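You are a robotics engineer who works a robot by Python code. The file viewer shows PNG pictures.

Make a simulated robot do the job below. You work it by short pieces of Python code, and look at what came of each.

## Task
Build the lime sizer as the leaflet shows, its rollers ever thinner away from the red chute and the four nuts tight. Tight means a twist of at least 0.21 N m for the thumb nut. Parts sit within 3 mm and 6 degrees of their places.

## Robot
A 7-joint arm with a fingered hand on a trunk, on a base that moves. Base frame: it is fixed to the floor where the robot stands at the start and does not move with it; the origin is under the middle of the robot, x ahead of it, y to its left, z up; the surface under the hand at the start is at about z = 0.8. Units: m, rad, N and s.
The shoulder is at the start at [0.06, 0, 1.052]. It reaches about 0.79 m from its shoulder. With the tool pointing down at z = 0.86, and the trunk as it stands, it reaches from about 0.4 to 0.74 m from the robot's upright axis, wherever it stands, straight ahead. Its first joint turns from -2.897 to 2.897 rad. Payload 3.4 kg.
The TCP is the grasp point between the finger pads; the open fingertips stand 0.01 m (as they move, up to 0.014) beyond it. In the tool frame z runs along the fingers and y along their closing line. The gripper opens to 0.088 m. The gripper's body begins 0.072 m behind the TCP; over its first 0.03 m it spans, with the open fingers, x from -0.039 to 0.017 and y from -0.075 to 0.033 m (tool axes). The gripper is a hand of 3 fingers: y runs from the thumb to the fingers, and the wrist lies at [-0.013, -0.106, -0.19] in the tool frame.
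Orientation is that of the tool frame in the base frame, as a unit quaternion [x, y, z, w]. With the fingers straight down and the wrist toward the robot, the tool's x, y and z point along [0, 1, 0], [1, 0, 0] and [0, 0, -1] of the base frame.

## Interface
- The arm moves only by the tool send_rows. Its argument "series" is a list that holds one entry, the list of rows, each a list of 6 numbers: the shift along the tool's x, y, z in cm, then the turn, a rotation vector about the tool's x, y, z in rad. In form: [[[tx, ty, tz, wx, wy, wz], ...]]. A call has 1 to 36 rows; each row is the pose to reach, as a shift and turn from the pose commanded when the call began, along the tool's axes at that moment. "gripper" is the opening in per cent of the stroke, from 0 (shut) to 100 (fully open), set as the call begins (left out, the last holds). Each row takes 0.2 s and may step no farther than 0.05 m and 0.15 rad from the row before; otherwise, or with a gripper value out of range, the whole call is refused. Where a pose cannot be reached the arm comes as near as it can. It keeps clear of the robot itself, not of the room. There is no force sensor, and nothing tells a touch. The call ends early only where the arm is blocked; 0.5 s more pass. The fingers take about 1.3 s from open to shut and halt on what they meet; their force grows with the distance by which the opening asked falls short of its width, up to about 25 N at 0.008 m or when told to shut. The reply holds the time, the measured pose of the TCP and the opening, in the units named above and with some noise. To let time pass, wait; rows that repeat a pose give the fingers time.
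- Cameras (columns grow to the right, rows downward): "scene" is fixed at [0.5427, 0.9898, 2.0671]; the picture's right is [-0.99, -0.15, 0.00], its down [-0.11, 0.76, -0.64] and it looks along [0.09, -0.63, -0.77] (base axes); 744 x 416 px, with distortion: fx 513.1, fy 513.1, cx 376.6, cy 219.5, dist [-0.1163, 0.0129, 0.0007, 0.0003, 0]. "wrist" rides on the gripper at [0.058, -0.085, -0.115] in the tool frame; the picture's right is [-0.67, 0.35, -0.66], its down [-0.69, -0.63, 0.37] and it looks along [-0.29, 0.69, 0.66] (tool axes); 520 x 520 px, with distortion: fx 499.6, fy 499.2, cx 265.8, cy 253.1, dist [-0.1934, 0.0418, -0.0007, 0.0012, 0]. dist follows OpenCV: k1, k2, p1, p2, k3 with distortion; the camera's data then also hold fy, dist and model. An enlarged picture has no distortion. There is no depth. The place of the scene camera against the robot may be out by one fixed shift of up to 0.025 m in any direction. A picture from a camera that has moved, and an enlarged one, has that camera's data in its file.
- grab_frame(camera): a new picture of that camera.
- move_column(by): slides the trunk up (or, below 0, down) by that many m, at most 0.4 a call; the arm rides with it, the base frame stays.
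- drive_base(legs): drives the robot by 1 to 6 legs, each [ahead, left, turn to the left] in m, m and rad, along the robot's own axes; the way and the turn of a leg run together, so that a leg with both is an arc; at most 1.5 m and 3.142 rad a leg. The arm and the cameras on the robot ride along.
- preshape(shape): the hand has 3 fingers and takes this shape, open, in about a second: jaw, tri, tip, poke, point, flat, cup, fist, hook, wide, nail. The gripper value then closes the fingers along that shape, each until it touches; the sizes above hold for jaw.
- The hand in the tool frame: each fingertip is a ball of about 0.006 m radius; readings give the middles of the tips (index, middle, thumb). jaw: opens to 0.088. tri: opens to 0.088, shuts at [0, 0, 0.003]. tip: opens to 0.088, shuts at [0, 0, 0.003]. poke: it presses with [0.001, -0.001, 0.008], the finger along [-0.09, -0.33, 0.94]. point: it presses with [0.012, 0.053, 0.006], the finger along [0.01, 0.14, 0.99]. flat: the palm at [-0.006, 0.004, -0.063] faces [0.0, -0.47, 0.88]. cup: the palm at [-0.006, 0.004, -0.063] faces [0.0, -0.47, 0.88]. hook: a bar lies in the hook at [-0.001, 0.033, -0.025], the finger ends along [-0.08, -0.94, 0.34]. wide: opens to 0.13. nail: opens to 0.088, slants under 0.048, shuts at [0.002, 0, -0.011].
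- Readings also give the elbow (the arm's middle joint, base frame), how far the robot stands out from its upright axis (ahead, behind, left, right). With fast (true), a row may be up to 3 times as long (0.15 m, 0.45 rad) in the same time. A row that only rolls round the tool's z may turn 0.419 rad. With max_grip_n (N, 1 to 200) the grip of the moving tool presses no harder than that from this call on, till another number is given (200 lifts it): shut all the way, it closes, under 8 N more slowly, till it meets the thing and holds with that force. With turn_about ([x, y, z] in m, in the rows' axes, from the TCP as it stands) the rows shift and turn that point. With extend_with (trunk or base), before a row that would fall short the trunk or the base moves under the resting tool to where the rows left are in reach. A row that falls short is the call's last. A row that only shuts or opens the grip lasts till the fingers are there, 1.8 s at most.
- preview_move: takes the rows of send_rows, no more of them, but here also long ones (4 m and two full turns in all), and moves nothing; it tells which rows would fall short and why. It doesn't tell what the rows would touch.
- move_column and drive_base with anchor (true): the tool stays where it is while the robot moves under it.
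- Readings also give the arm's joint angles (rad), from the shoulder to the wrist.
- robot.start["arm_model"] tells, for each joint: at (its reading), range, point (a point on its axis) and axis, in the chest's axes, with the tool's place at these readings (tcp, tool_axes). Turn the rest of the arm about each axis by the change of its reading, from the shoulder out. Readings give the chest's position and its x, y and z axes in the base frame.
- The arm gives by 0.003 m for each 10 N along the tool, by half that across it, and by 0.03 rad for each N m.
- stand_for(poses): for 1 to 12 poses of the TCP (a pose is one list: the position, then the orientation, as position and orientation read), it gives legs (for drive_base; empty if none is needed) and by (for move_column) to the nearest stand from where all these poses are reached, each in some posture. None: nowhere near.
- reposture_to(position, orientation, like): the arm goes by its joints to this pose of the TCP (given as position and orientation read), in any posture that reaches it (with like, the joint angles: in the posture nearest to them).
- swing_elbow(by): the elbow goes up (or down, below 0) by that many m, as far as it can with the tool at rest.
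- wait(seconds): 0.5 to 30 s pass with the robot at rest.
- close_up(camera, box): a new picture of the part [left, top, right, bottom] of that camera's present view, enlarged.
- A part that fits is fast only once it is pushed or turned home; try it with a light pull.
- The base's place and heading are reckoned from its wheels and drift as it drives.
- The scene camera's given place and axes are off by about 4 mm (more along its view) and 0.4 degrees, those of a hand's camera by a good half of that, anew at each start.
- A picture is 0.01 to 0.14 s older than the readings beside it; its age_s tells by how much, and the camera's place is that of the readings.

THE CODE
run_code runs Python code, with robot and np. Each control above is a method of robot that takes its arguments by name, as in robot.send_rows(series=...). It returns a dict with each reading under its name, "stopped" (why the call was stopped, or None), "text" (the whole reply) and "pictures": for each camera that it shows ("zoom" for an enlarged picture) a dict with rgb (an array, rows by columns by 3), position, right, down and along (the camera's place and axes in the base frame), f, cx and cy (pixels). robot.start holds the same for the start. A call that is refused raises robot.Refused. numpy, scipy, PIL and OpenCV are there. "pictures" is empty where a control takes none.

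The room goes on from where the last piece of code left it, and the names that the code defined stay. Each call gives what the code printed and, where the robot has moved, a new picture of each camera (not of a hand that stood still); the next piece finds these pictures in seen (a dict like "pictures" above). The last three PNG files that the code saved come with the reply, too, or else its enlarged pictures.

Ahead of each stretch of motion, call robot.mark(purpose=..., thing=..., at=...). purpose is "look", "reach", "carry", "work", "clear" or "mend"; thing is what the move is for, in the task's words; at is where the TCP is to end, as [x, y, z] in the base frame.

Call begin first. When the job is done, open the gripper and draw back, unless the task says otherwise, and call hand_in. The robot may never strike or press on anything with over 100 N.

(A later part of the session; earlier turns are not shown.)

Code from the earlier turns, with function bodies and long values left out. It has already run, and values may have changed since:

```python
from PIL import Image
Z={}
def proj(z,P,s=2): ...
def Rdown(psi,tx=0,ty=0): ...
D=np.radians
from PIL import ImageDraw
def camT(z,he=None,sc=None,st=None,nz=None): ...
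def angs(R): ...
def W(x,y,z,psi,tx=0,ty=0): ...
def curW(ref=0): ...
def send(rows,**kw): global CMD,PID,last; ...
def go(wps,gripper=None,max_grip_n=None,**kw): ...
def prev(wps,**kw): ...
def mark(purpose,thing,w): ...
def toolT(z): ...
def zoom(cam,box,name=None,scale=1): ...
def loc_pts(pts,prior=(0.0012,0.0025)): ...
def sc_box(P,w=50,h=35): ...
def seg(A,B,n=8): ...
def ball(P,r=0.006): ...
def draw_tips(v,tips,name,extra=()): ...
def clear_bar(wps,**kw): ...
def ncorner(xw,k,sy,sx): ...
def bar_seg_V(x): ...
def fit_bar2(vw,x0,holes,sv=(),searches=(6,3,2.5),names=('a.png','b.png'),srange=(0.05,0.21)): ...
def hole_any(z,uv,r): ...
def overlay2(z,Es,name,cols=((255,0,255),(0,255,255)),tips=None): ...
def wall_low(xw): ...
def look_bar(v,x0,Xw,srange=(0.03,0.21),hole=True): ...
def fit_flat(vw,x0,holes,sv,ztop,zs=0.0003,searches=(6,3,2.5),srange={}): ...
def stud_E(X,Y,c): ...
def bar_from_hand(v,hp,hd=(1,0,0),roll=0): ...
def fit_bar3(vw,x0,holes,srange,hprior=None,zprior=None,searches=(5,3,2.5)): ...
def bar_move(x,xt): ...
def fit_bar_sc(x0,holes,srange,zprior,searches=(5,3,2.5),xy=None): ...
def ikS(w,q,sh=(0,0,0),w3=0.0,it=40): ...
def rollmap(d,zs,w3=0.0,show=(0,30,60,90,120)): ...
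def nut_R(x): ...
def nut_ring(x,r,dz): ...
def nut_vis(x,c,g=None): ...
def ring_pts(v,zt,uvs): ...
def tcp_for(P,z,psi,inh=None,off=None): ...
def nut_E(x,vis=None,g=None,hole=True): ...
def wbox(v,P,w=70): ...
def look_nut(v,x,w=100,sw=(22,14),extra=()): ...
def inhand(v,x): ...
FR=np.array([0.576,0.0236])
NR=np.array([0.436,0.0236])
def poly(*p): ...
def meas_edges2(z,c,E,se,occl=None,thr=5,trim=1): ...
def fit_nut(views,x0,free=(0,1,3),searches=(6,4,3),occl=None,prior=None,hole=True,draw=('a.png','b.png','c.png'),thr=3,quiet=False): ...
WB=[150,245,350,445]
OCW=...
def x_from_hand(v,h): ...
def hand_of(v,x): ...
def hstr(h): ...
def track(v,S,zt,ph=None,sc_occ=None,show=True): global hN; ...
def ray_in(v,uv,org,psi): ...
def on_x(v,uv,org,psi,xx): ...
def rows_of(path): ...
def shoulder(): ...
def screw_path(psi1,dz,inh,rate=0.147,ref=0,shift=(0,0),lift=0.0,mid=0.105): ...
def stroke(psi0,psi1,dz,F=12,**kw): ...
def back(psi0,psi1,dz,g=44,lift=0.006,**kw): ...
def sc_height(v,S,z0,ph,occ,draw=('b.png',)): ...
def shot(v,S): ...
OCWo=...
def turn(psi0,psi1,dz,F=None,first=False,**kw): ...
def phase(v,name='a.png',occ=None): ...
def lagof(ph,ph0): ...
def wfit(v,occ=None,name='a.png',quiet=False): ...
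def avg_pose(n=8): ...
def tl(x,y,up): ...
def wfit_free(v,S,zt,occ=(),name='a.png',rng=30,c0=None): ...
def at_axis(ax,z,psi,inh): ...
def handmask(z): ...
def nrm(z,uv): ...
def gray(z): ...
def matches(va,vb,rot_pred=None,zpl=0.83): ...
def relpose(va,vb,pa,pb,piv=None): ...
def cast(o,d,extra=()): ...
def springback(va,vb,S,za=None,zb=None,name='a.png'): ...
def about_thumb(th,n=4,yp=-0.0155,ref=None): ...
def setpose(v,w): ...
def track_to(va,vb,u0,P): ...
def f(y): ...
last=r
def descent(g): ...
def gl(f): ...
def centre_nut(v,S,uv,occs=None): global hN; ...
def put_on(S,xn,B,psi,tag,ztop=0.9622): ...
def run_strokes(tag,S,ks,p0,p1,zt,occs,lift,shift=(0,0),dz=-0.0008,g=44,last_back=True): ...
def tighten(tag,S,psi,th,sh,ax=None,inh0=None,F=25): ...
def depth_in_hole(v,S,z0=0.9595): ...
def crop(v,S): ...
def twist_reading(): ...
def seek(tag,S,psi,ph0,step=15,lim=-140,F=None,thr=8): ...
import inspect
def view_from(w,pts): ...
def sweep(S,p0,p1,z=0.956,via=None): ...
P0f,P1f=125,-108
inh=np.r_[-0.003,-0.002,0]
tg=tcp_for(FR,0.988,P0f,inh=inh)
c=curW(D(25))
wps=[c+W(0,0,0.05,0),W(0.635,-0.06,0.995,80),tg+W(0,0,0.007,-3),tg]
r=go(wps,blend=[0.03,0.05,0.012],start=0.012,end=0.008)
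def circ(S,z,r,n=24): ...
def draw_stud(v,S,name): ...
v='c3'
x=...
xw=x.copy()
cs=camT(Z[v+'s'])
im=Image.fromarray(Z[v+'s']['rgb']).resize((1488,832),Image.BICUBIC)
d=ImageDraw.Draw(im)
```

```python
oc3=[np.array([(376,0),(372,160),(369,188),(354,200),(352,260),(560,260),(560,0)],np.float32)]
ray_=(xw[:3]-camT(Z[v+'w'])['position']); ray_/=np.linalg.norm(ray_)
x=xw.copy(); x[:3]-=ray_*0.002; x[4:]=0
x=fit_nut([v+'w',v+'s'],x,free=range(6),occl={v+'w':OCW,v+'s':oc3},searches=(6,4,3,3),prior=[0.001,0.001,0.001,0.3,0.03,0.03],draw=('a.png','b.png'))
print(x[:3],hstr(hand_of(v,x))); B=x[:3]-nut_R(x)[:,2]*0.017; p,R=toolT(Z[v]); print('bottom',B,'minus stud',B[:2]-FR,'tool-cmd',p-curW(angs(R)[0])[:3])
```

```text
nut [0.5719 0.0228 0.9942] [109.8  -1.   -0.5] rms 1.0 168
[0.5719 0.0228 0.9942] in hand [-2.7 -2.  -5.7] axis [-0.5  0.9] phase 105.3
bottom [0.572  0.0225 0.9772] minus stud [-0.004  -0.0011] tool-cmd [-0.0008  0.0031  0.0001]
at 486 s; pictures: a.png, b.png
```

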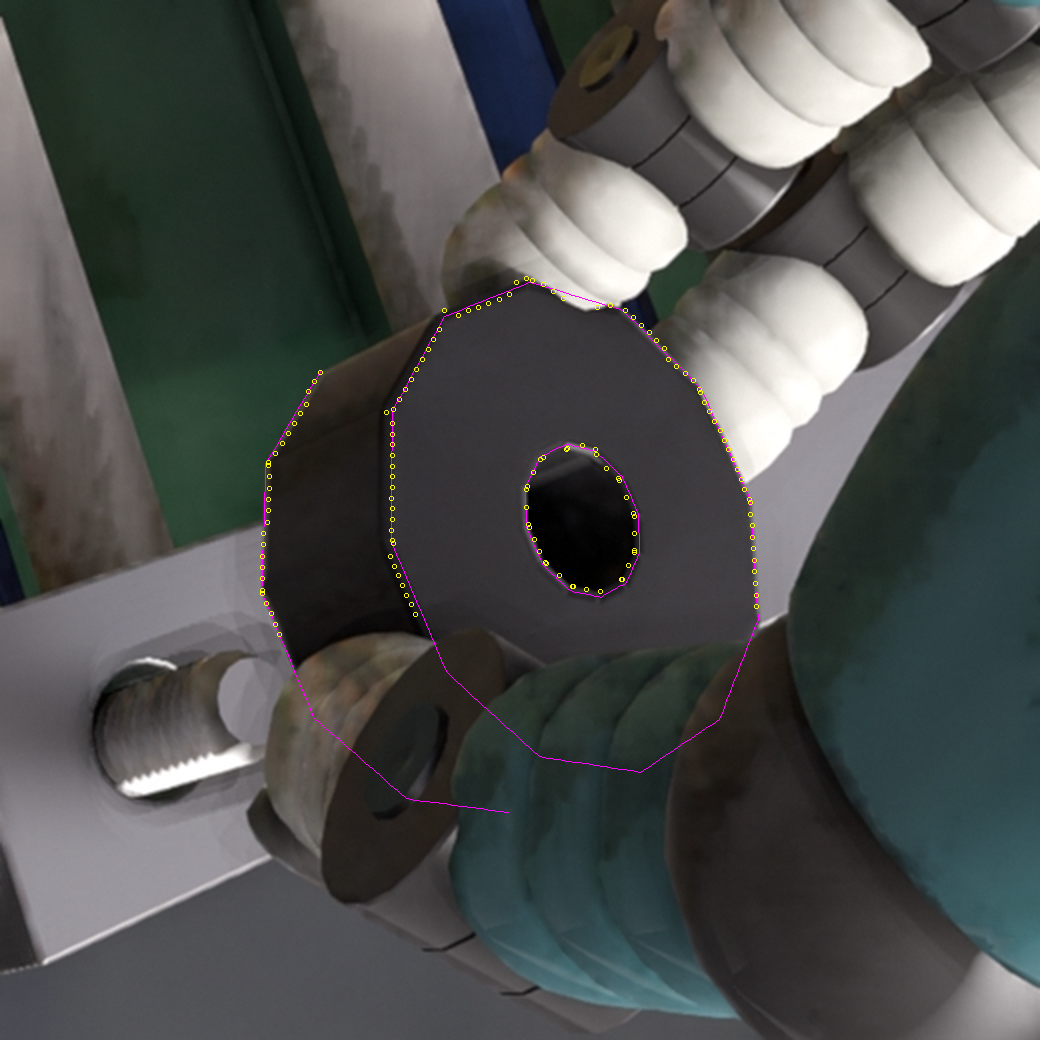

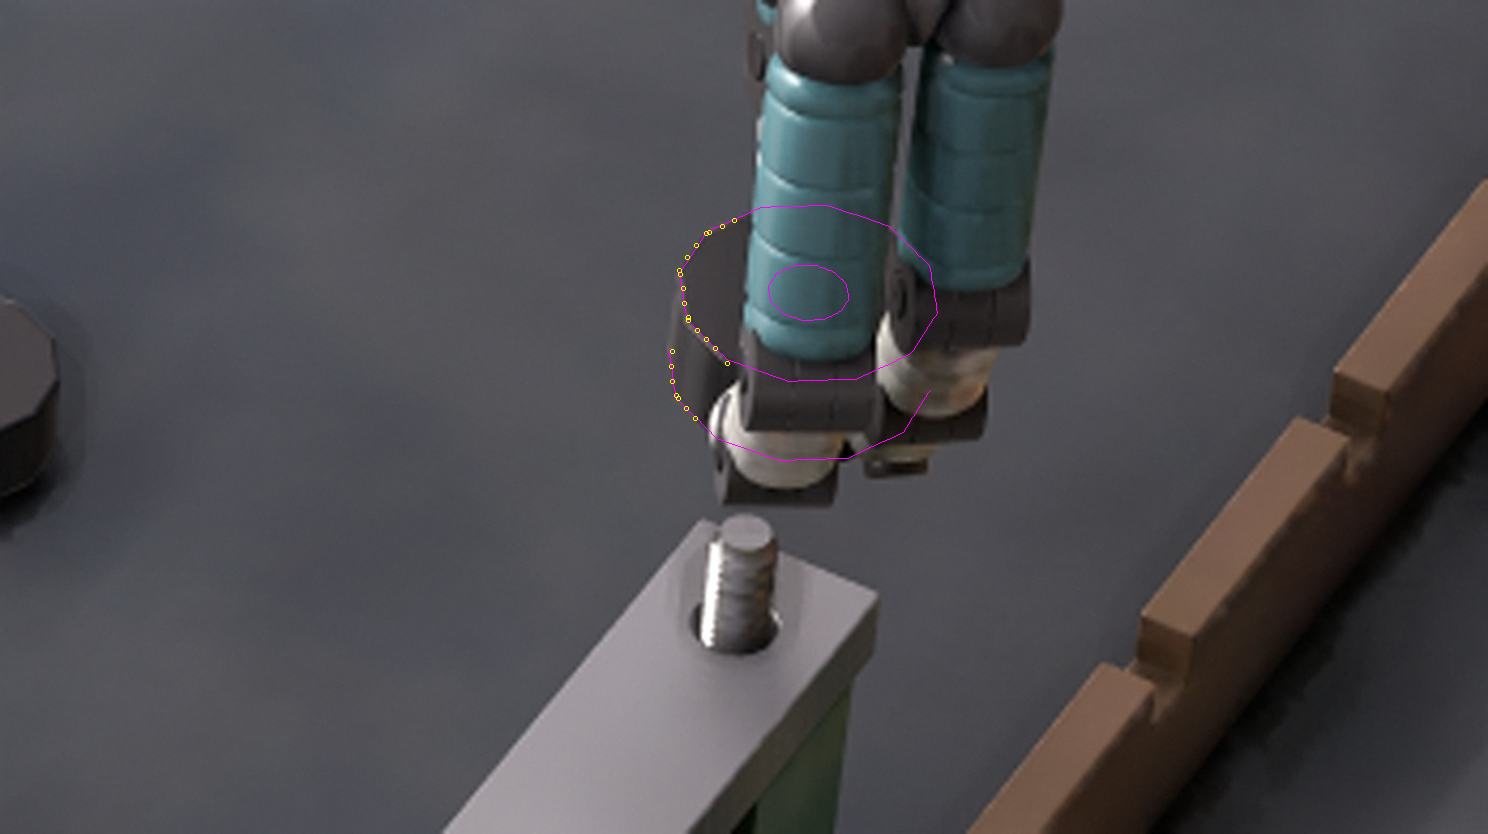

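```python
hN=hand_of(v,x); xn=x.copy(); B[:2]+=[0.0001,0.0001]
x=put_on(FR,xn,B,P0f,'F3'); print(x, curW(D(P0f)))
if x is not False: Image.fromarray(Z['F3js']['rgb']).save('b.png')
```

```text
t 487.2 stopped None meas [0.5736 0.0225 0.9656] [125.13   0.26  -0.32] cmd [0.5733 0.0207 0.9637] [125.   0.   0.] gap 0.0233 q [0.052, 0.833, 0.134, 0.836, 0.457, 1.806, -2.08] trunk 0.115
cam in tool [ 0.0595 -0.0844 -0.1143] [ 0.0023  0.002  -0.0025]
F3i in hand [-3.  -1.8 -5.9] axis [-0.4 -0.1] phase 107.3 world phase mod 30 18.0 score 0.115
moved in hand 0.4
t 488.4 stopped None meas [0.5738 0.0233 0.9572] [125.13   0.25  -0.21] cmd [0.5733 0.0207 0.9564] [125.   0.   0.] gap 0.0232 q [0.052, 0.831, 0.133, 0.866, 0.456, 1.78, -2.091] trunk 0.115
cam in tool [ 0.0594 -0.0838 -0.1146] [ 0.0009  0.0017 -0.0009]
F3j in hand [-3.  -2.5 -5.3] axis [-0.3 -0.2] phase 108.1 world phase mod 30 17.0 score 0.120
[0.5754 0.0247 0.9623 1.8679 0.     0.    ] [0.5733 0.0207 0.9564 2.1817 0.     0.    ]
at 488 s; pictures: scene, wrist, c.png, a.png, b.png
```

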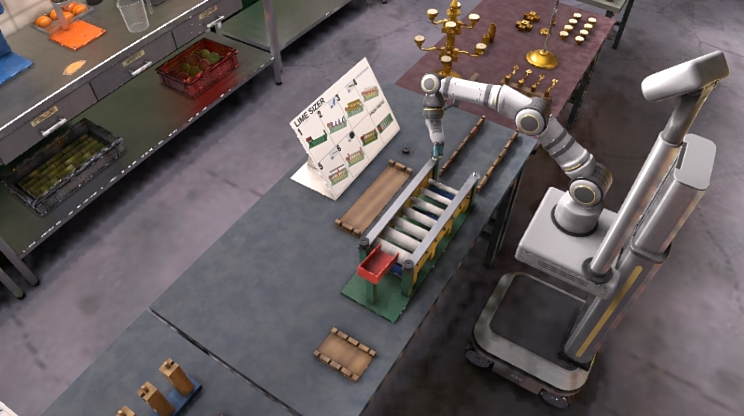

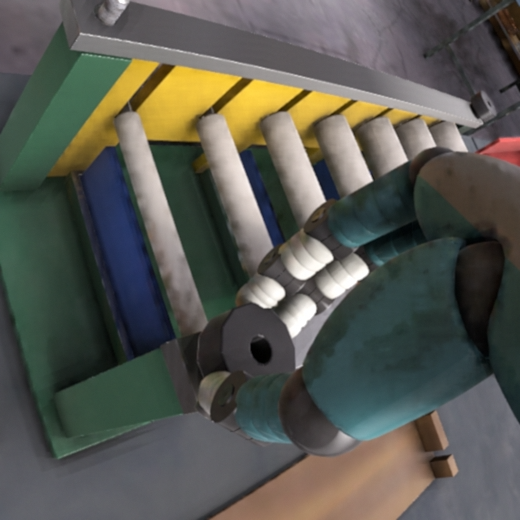

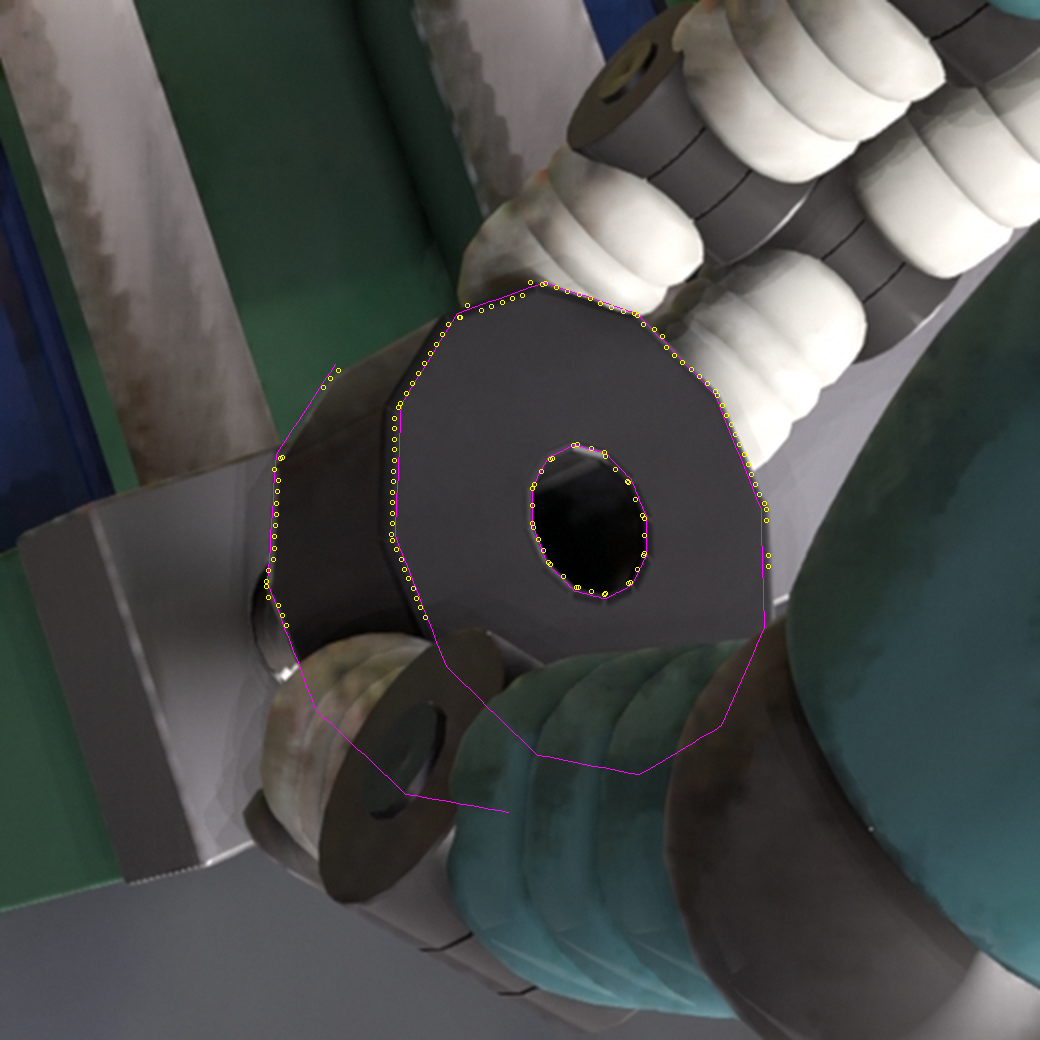

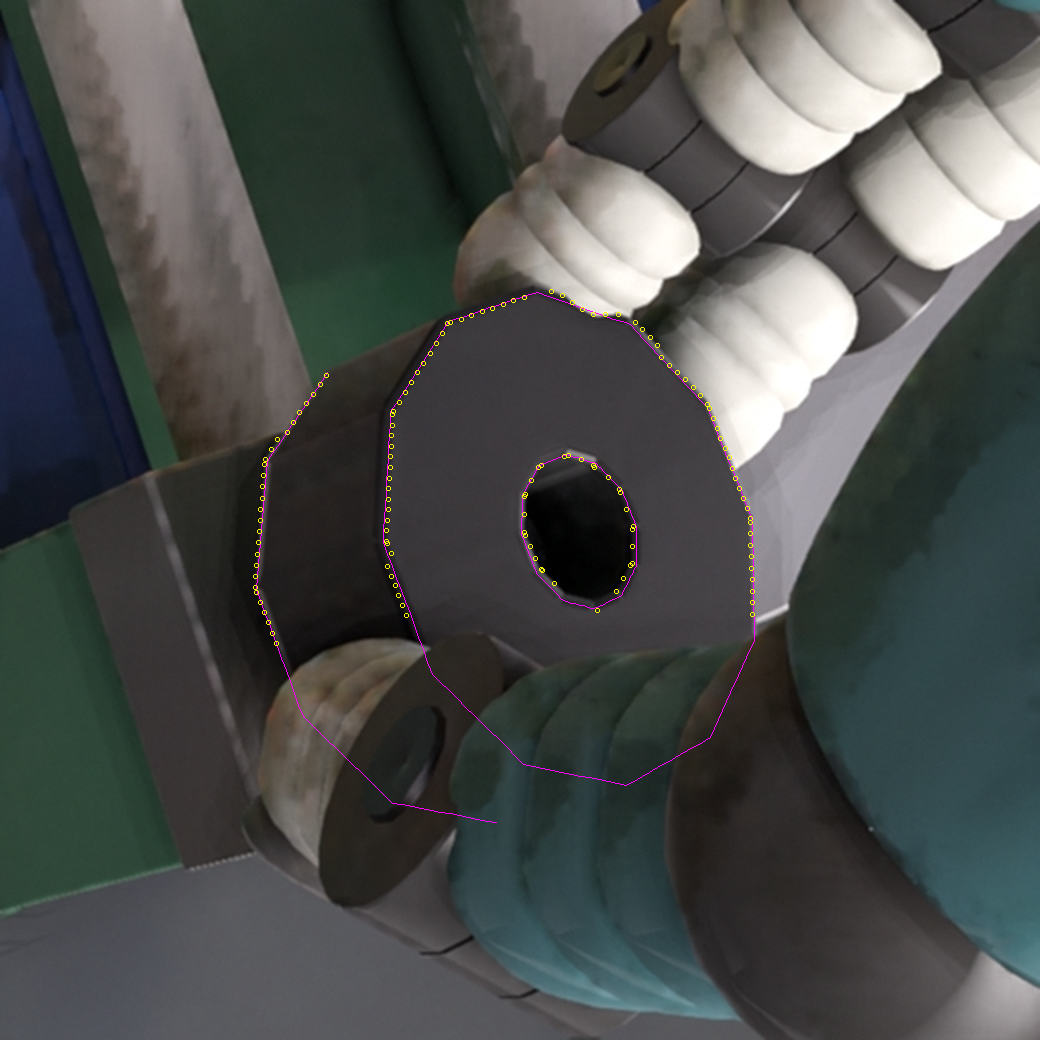

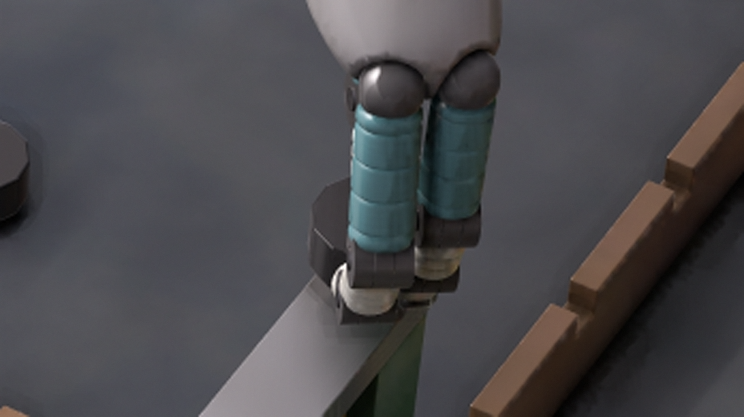

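```python
INH=np.array([-0.0027,-0.0017,0]); c=curW(D(P0f)); print('axis',c[:3]+Rdown(c[3])@INH)
P=screw_path(P1f,-0.0008,INH,ref=P0f); rows=rows_of(P); t=robot.preview_move(series=[rows])['text']; print(len(rows),t); assert 'every row' in t
mark('work','far right thumb nut',P[-1])
r=send(rows); print(r['fingertips']); shot('F3e1',FR); x=wfit('F3e1',name='a.png'); print(x[:3]); Image.fromarray(Z['F3e1s']['rgb']).save('b.png')
```

```text
axis [0.5765 0.0209 0.9564]
33 every row is in reach
fingertips at the last pose, as now bent (base frame): [[0.519, -0.245, 0.953], [0.507, -0.237, 0.953], [0.539, -0.216, 0.954]]
t 495.7 stopped None meas [0.5793 0.0215 0.9558] [-107.56   -0.09    0.4 ] cmd [0.5785 0.0185 0.9556] [-108.    0.    0.] gap 0.0228 q [-0.635, 0.838, -0.539, 0.944, -0.168, 1.77, 2.077] trunk 0.115
[[0.0052, 0.0146, 0.0028], [-0.0084, 0.0169, 0.0029], [0.001, -0.0197, 0.0021]]
cam in tool [ 0.0582 -0.0847 -0.1159] [ 0.0012  0.0005 -0.0032]
F3e1 in hand [-2.9 -2.2 -5.4] axis [0.3 0.1] phase 105.9 world phase mod 30 26.7 score 0.112
[0.5763 0.0231 0.9623]
at 496 s; pictures: scene, wrist, a.png, b.png
```

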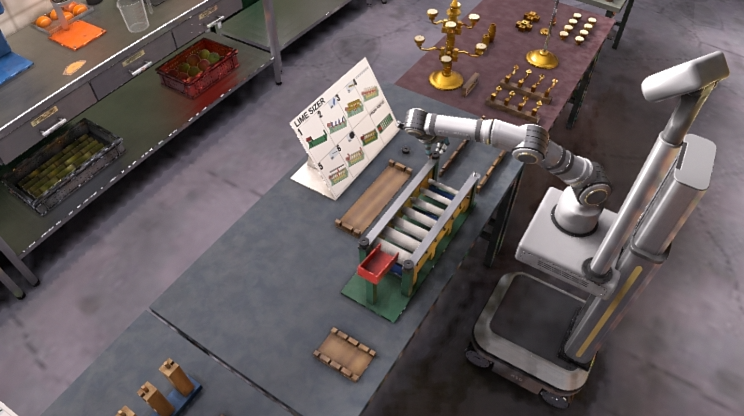

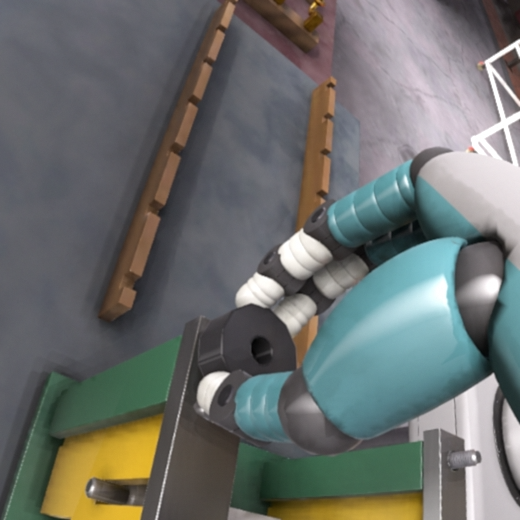

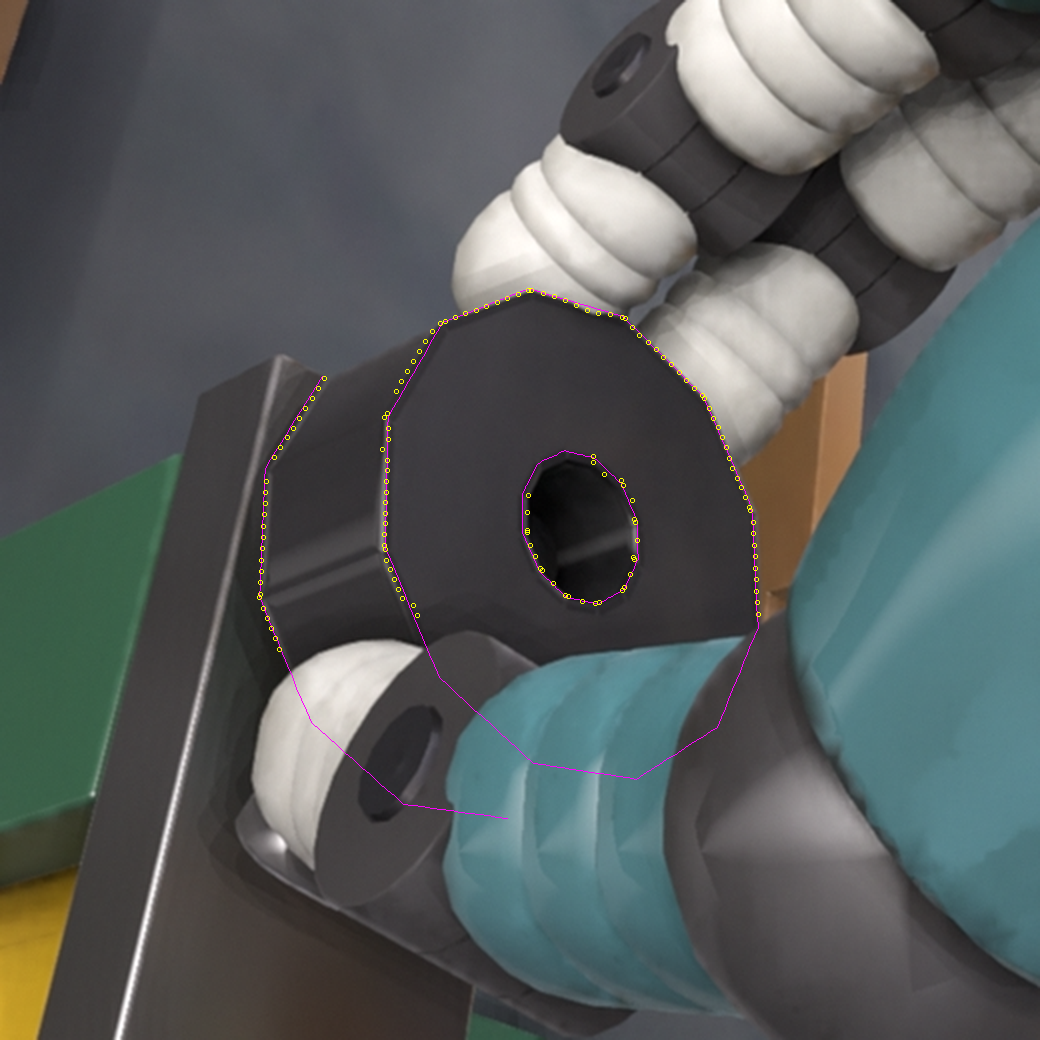

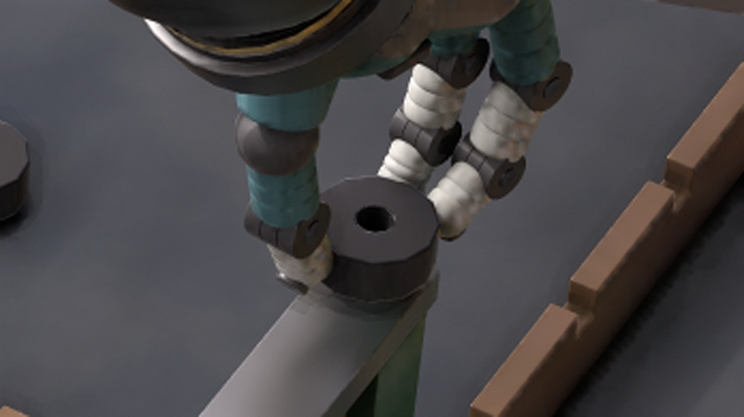

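```python
oce=[np.array([(225,80),(338,80),(338,292),(265,300)],np.float32)]
xs=sc_height('F3e1s',FR,0.9622,np.degrees(x[3]),oce,draw=('c.png',)); zt3=xs[2]
print(np.array(last['joint angles']))
r=back(P1f,P0f,0.0,lift=0.006); shot('F3b1',FR); x=wfit('F3b1',OCWo,name='a.png'); Image.fromarray(Z['F3b1s']['rgb']).save('b.png')
```

```text
nut [0.5759 0.0236 0.9621] [-124.4    0.     0. ] rms 1.39 89
[-0.635  0.838 -0.539  0.944 -0.168  1.77   2.077]
t 504.0 stopped None meas [0.5725 0.0218 0.9572] [125.36   0.35  -0.08] cmd [0.5733 0.0207 0.9556] [125.   0.   0.] gap 0.0374 q [0.058, 0.834, 0.145, 0.864, 0.443, 1.784, -2.091] trunk 0.115
cam in tool [ 0.0582 -0.0854 -0.1141] [ 0.0015  0.0002 -0.0006]
F3b1 in hand [-3.9 -2.1 -5.1] axis [-0.1 -0.3] phase 99.3 world phase mod 30 26.1 score 0.118
at 504 s; pictures: scene, wrist, c.png, a.png, b.png
```

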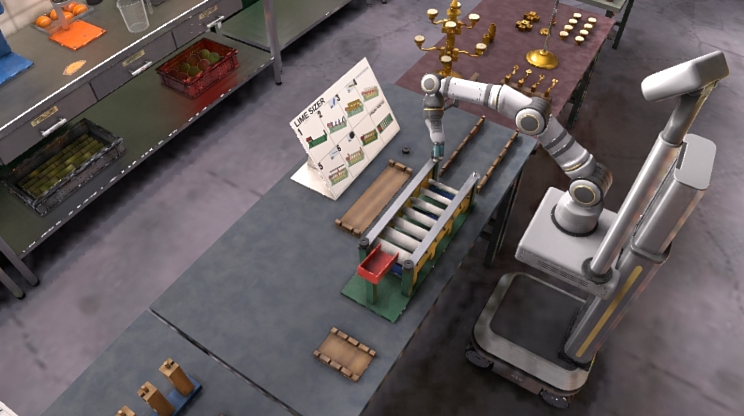

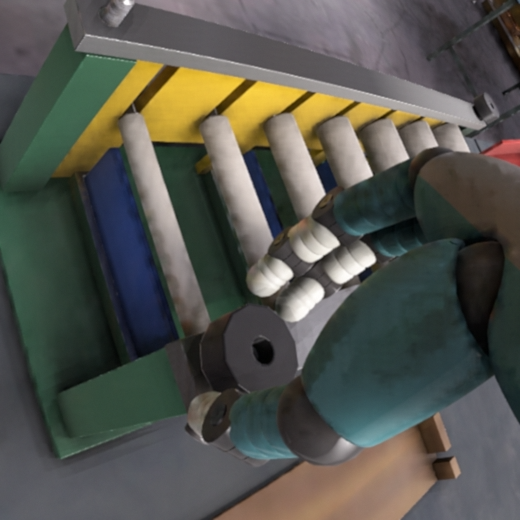

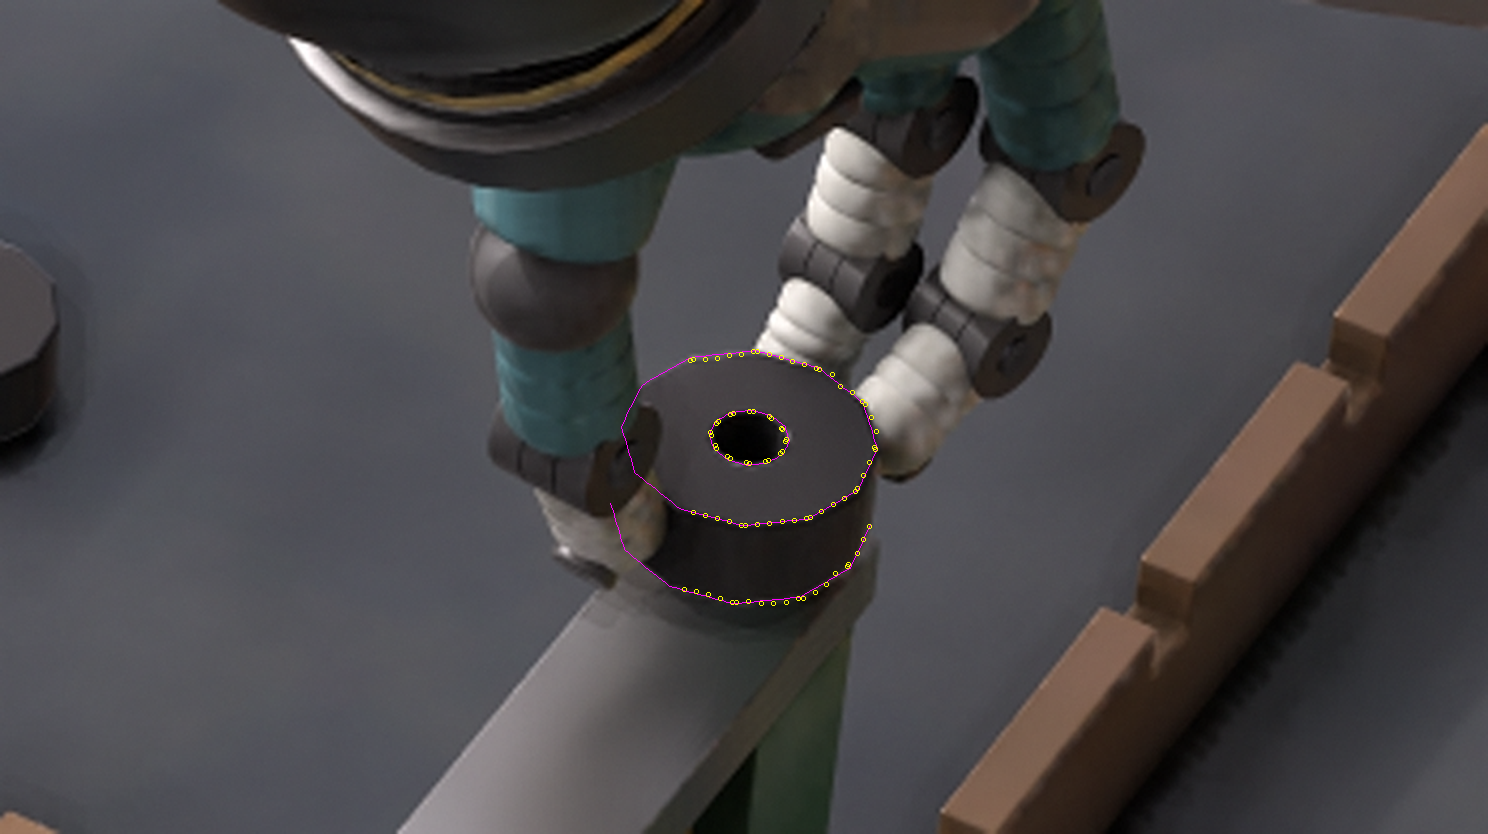

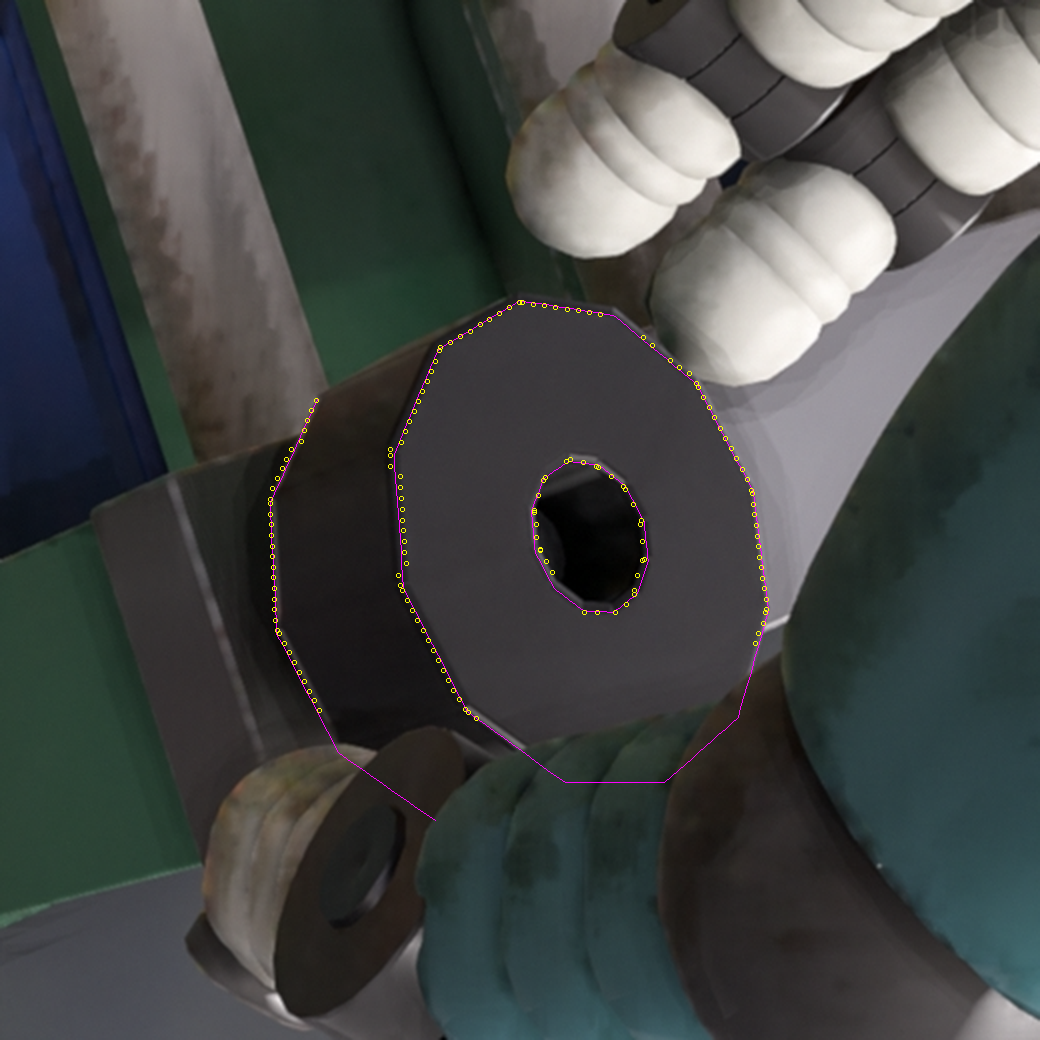

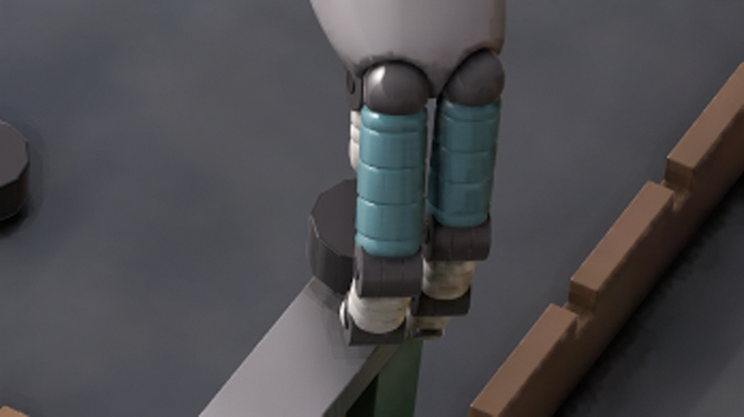

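```python
def run2(tag,S,ks,p0,p1,zt,oce,lift=0.006,shift=(0,0),dz=-0.0008,g=44):
    x=wfit(f'{tag}b{ks[0]-1}',OCWo,quiet=True); wp=np.degrees(x[3])
    for k in ks:
        stroke(p0,p1,dz,shift=shift if k==ks[0] else (0,0)); shot(f'{tag}e{k}',S); x=wfit(f'{tag}e{k}',name='c.png'); h=hand_of(f'{tag}e{k}',x)
        lag=(np.degrees(x[3])-(wp+p1-p0)+12)%30-12; print('lag %.1f'%lag,last['fingertips'],twist_reading())
        if np.linalg.norm(h[0][:2]-INH[:2])>0.0025: print('STOP: displaced'); return None
        if oce is not None:
            xs=sc_height(f'{tag}e{k}s',S,zt+dz,np.degrees(x[3]),oce)
            if zt-xs[2]<0.0004: print('STOP: little advance'); return None
            zt=xs[2]
        back(p1,p0,0.0,lift=lift,g=g); shot(f'{tag}b{k}',S); x=wfit(f'{tag}b{k}',OCWo); wp=np.degrees(x[3])
    return zt
INH=np.array([-0.002,-0.0012,0]); P1f=-115
P=screw_path(P1f,-0.0008,INH,ref=P0f); print(len(P),robot.preview_move(series=[rows_of(P)])['text'])
zt=run2('F3',FR,[2,3,4],P0f,P1f,zt3,oce,shift=(0.0013,0.0003)); print(zt)
```

```text
34 every row is in reach
fingertips at the last pose, as now bent (base frame): [[0.508, -0.249, 0.951], [0.499, -0.239, 0.951], [0.545, -0.212, 0.953]]
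t 512.0 stopped None meas [0.5809 0.0212 0.956 ] [-114.8     0.35    0.21] cmd [0.5782 0.0193 0.9548] [-115.    0.    0.] gap 0.0224 q [-0.606, 0.908, -0.581, 0.836, -0.079, 1.862, 2.147] trunk 0.115
cam in tool [ 0.0573 -0.086  -0.1146] [ 0.0026 -0.0017 -0.0021]
F3e2 in hand [-4.5 -1.8 -6. ] axis [ 0.2 -0.4] phase 92.0 world phase mod 30 3.4 score 0.112
lag 7.3 [[0.0043, 0.0143, 0.0026], [-0.0097, 0.0171, 0.003], [0.0, -0.0195, 0.0019]] [0.2  0.27]
STOP: displaced
None
at 512 s; pictures: scene, wrist, a.png, c.png
```

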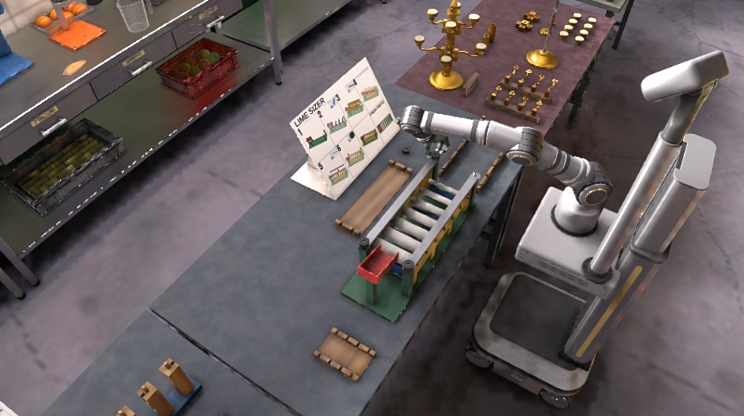

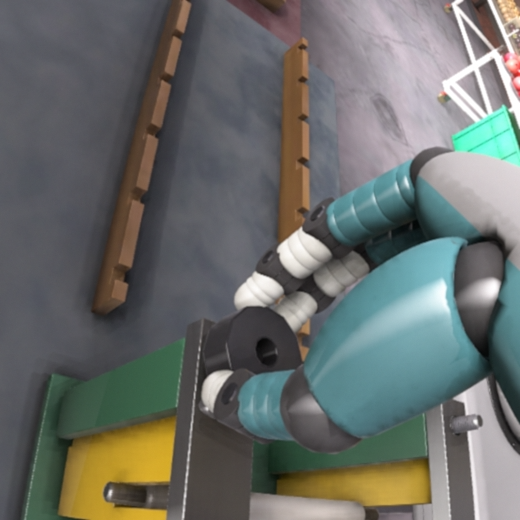

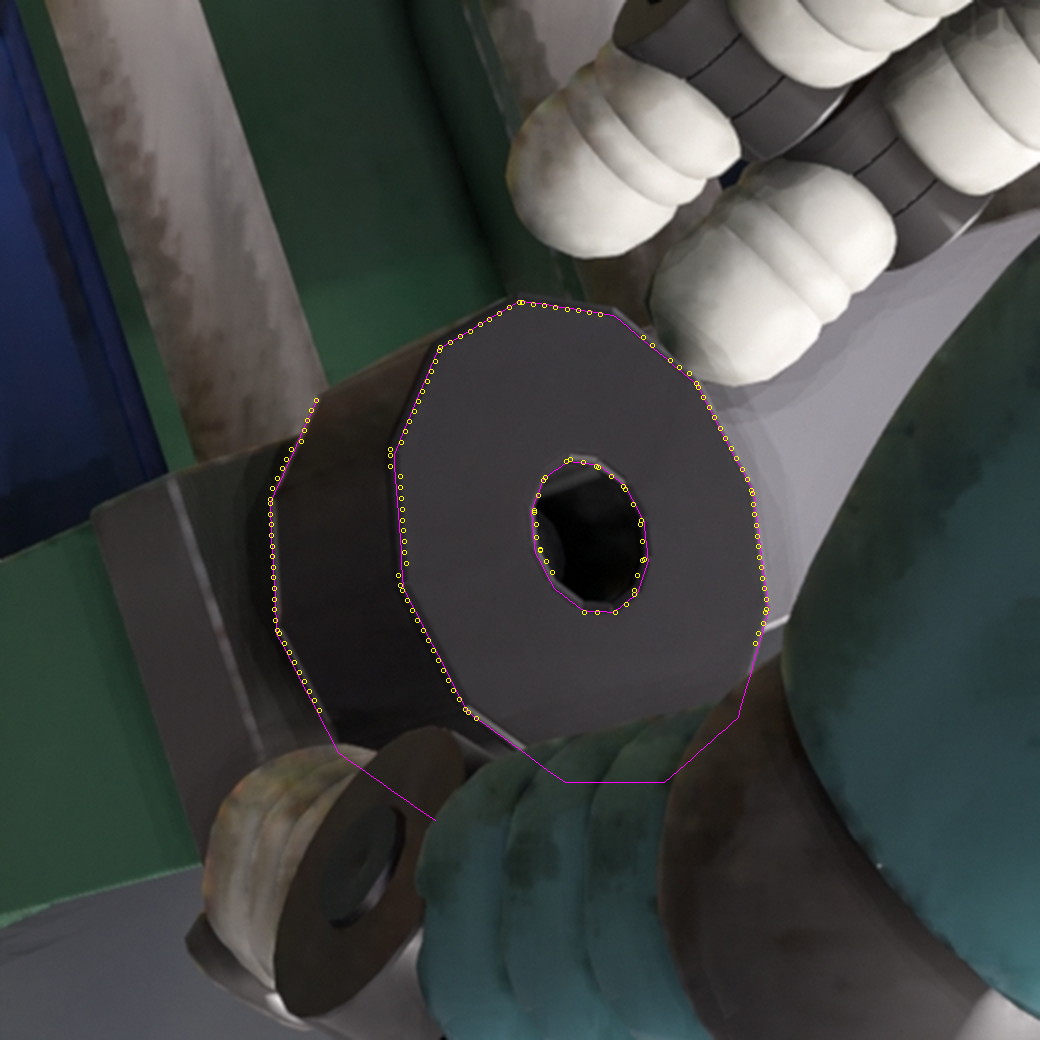

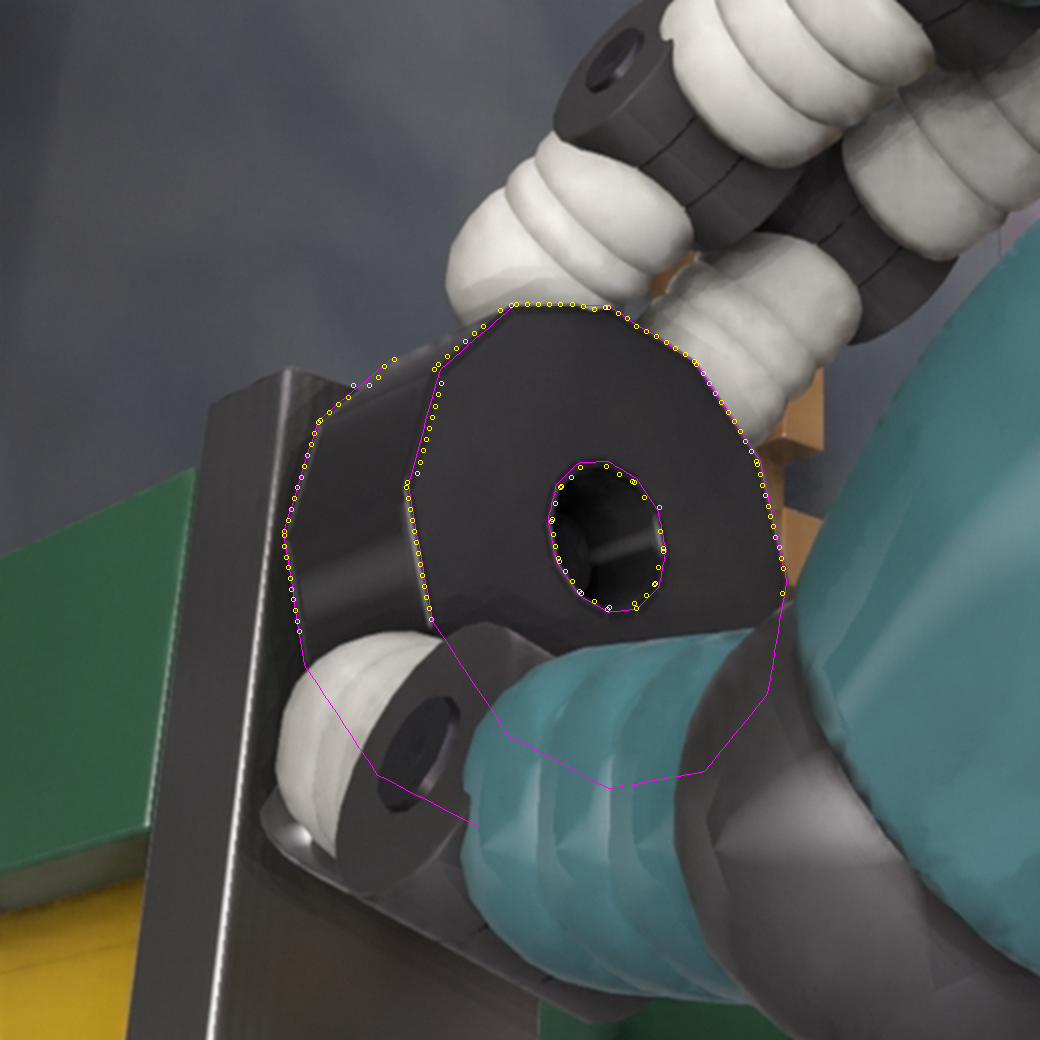

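```python
x=wfit('F3e2',quiet=True,name='c.png'); xs=sc_height('F3e2s',FR,0.9613,np.degrees(x[3]),oce,draw=('b.png',))
```

```text
nut [0.5758 0.0236 0.9614] [-116.4    0.     0. ] rms 1.4 87
at 512 s; pictures: c.png, b.png
```

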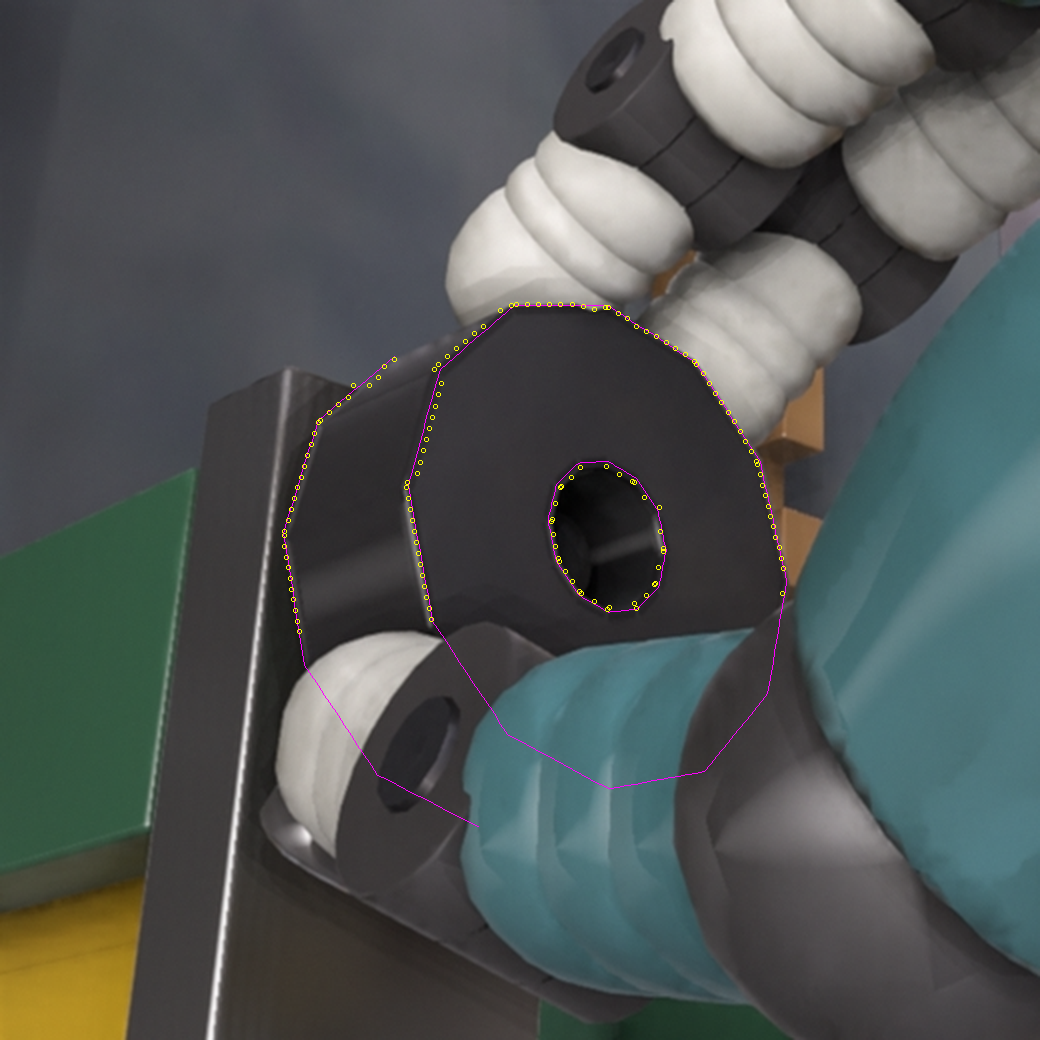

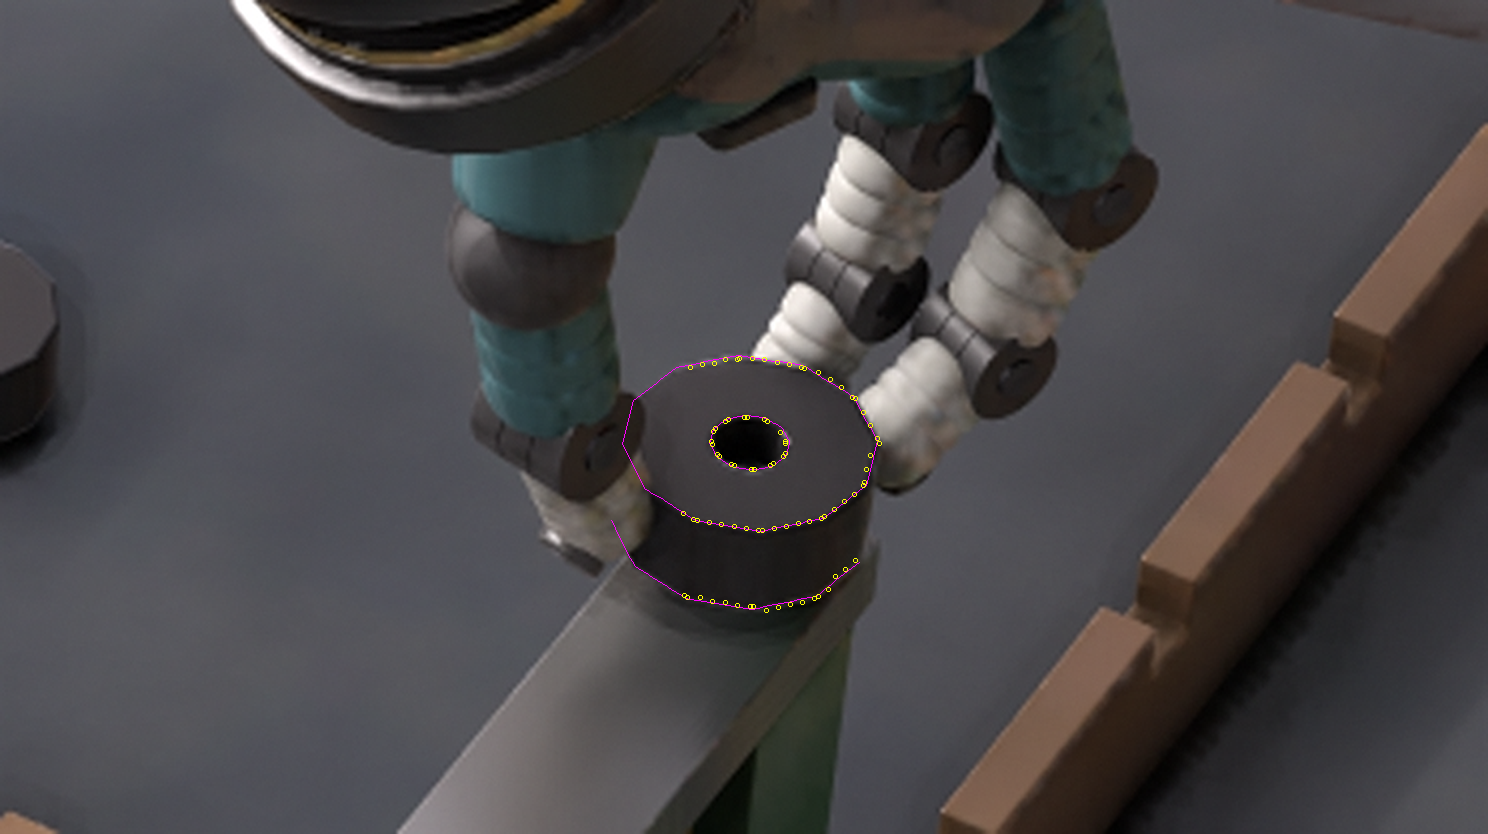

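```python
src=inspect.getsource(run2).replace('0.0025','0.0034'); exec(src)
r=back(P1f,P0f,0.0,lift=0.006); shot('F3b2',FR); x=wfit('F3b2',OCWo,name='a.png')
zt=run2('F3',FR,[3,4],P0f,P1f,xs[2],oce); print(zt)
```

```text
t 520.2 stopped None meas [0.5765 0.0229 0.9553] [125.01   0.01  -0.11] cmd [0.5746 0.021  0.9548] [125.   0.   0.] gap 0.0383 q [0.047, 0.841, 0.12, 0.857, 0.464, 1.784, -2.096] trunk 0.115
cam in tool [ 0.059  -0.0838 -0.1142] [ 0.      0.003  -0.0021]
F3b2 in hand [-2.  -1.  -6.1] axis [-0.3  0.1] phase 91.2 world phase mod 30 3.8 score 0.119
t 528.4 stopped None meas [0.5787 0.0208 0.9556] [-114.8     0.04    0.36] cmd [0.5782 0.0193 0.954 ] [-115.    0.    0.] gap 0.024 q [-0.627, 0.916, -0.623, 0.841, -0.052, 1.862, 2.138] trunk 0.115
cam in tool [ 0.0582 -0.0871 -0.1141] [ 0.0012  0.0007 -0.0015]
F3e3 in hand [-3.1 -1.8 -5.8] axis [0.3 0. ] phase 115.4 world phase mod 30 9.9 score 0.113
lag 6.1 [[0.0054, 0.0153, 0.0025], [-0.0099, 0.0172, 0.0033], [0.0007, -0.0185, 0.0015]] [0.2  0.17]
nut [0.5759 0.0236 0.9605] [-140.9    0.     0. ] rms 1.44 92
t 536.7 stopped None meas [0.5737 0.0225 0.954 ] [125.01   0.12  -0.1 ] cmd [0.5746 0.021  0.954 ] [125.   0.   0.] gap 0.0393 q [0.017, 0.834, 0.056, 0.867, 0.504, 1.787, -2.117] trunk 0.115
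cam in tool [ 0.0574 -0.0848 -0.1146] [ 0.0002  0.0004 -0.0032]
F3b3 in hand [-2.9 -1.5 -6.1] axis [-0.2 -0.2] phase 116.6 world phase mod 30 8.6 score 0.117
t 544.7 stopped None meas [0.5792 0.021  0.9533] [-114.64    0.25    0.26] cmd [0.5782 0.0193 0.9532] [-115.    0.    0.] gap 0.0218 q [-0.648, 0.929, -0.677, 0.845, -0.014, 1.857, 2.117] trunk 0.115
cam in tool [ 0.0568 -0.0859 -0.1143] [ 0.0027  0.     -0.0021]
F3e4 in hand [-2.4 -1.7 -5.9] axis [ 0.2 -0.2] phase 113.4 world phase mod 30 12.1 score 0.113
lag 3.5 [[0.0061, 0.0142, 0.0028], [-0.0092, 0.0169, 0.0031], [0.0017, -0.0194, 0.001]] [0.36 0.35]
nut [0.5759 0.0236 0.9597] [-137.2    0.     0. ] rms 1.44 90
t 553.3 stopped None meas [0.5755 0.0223 0.9538] [125.47   0.1    0.12] cmd [0.5746 0.021  0.9532] [125.   0.   0.] gap 0.038 q [0.017, 0.852, 0.063, 0.841, 0.497, 1.799, -2.114] trunk 0.115
cam in tool [ 0.0587 -0.0848 -0.1132] [ 0.001   0.0001 -0.002 ]
F3b4 in hand [-1.8 -0.9 -5.9] axis [ 0.1 -0.1] phase 111.9 world phase mod 30 13.7 score 0.117
0.9596769597629672
at 553 s; pictures: scene, wrist, c.png, b.png, a.png
```

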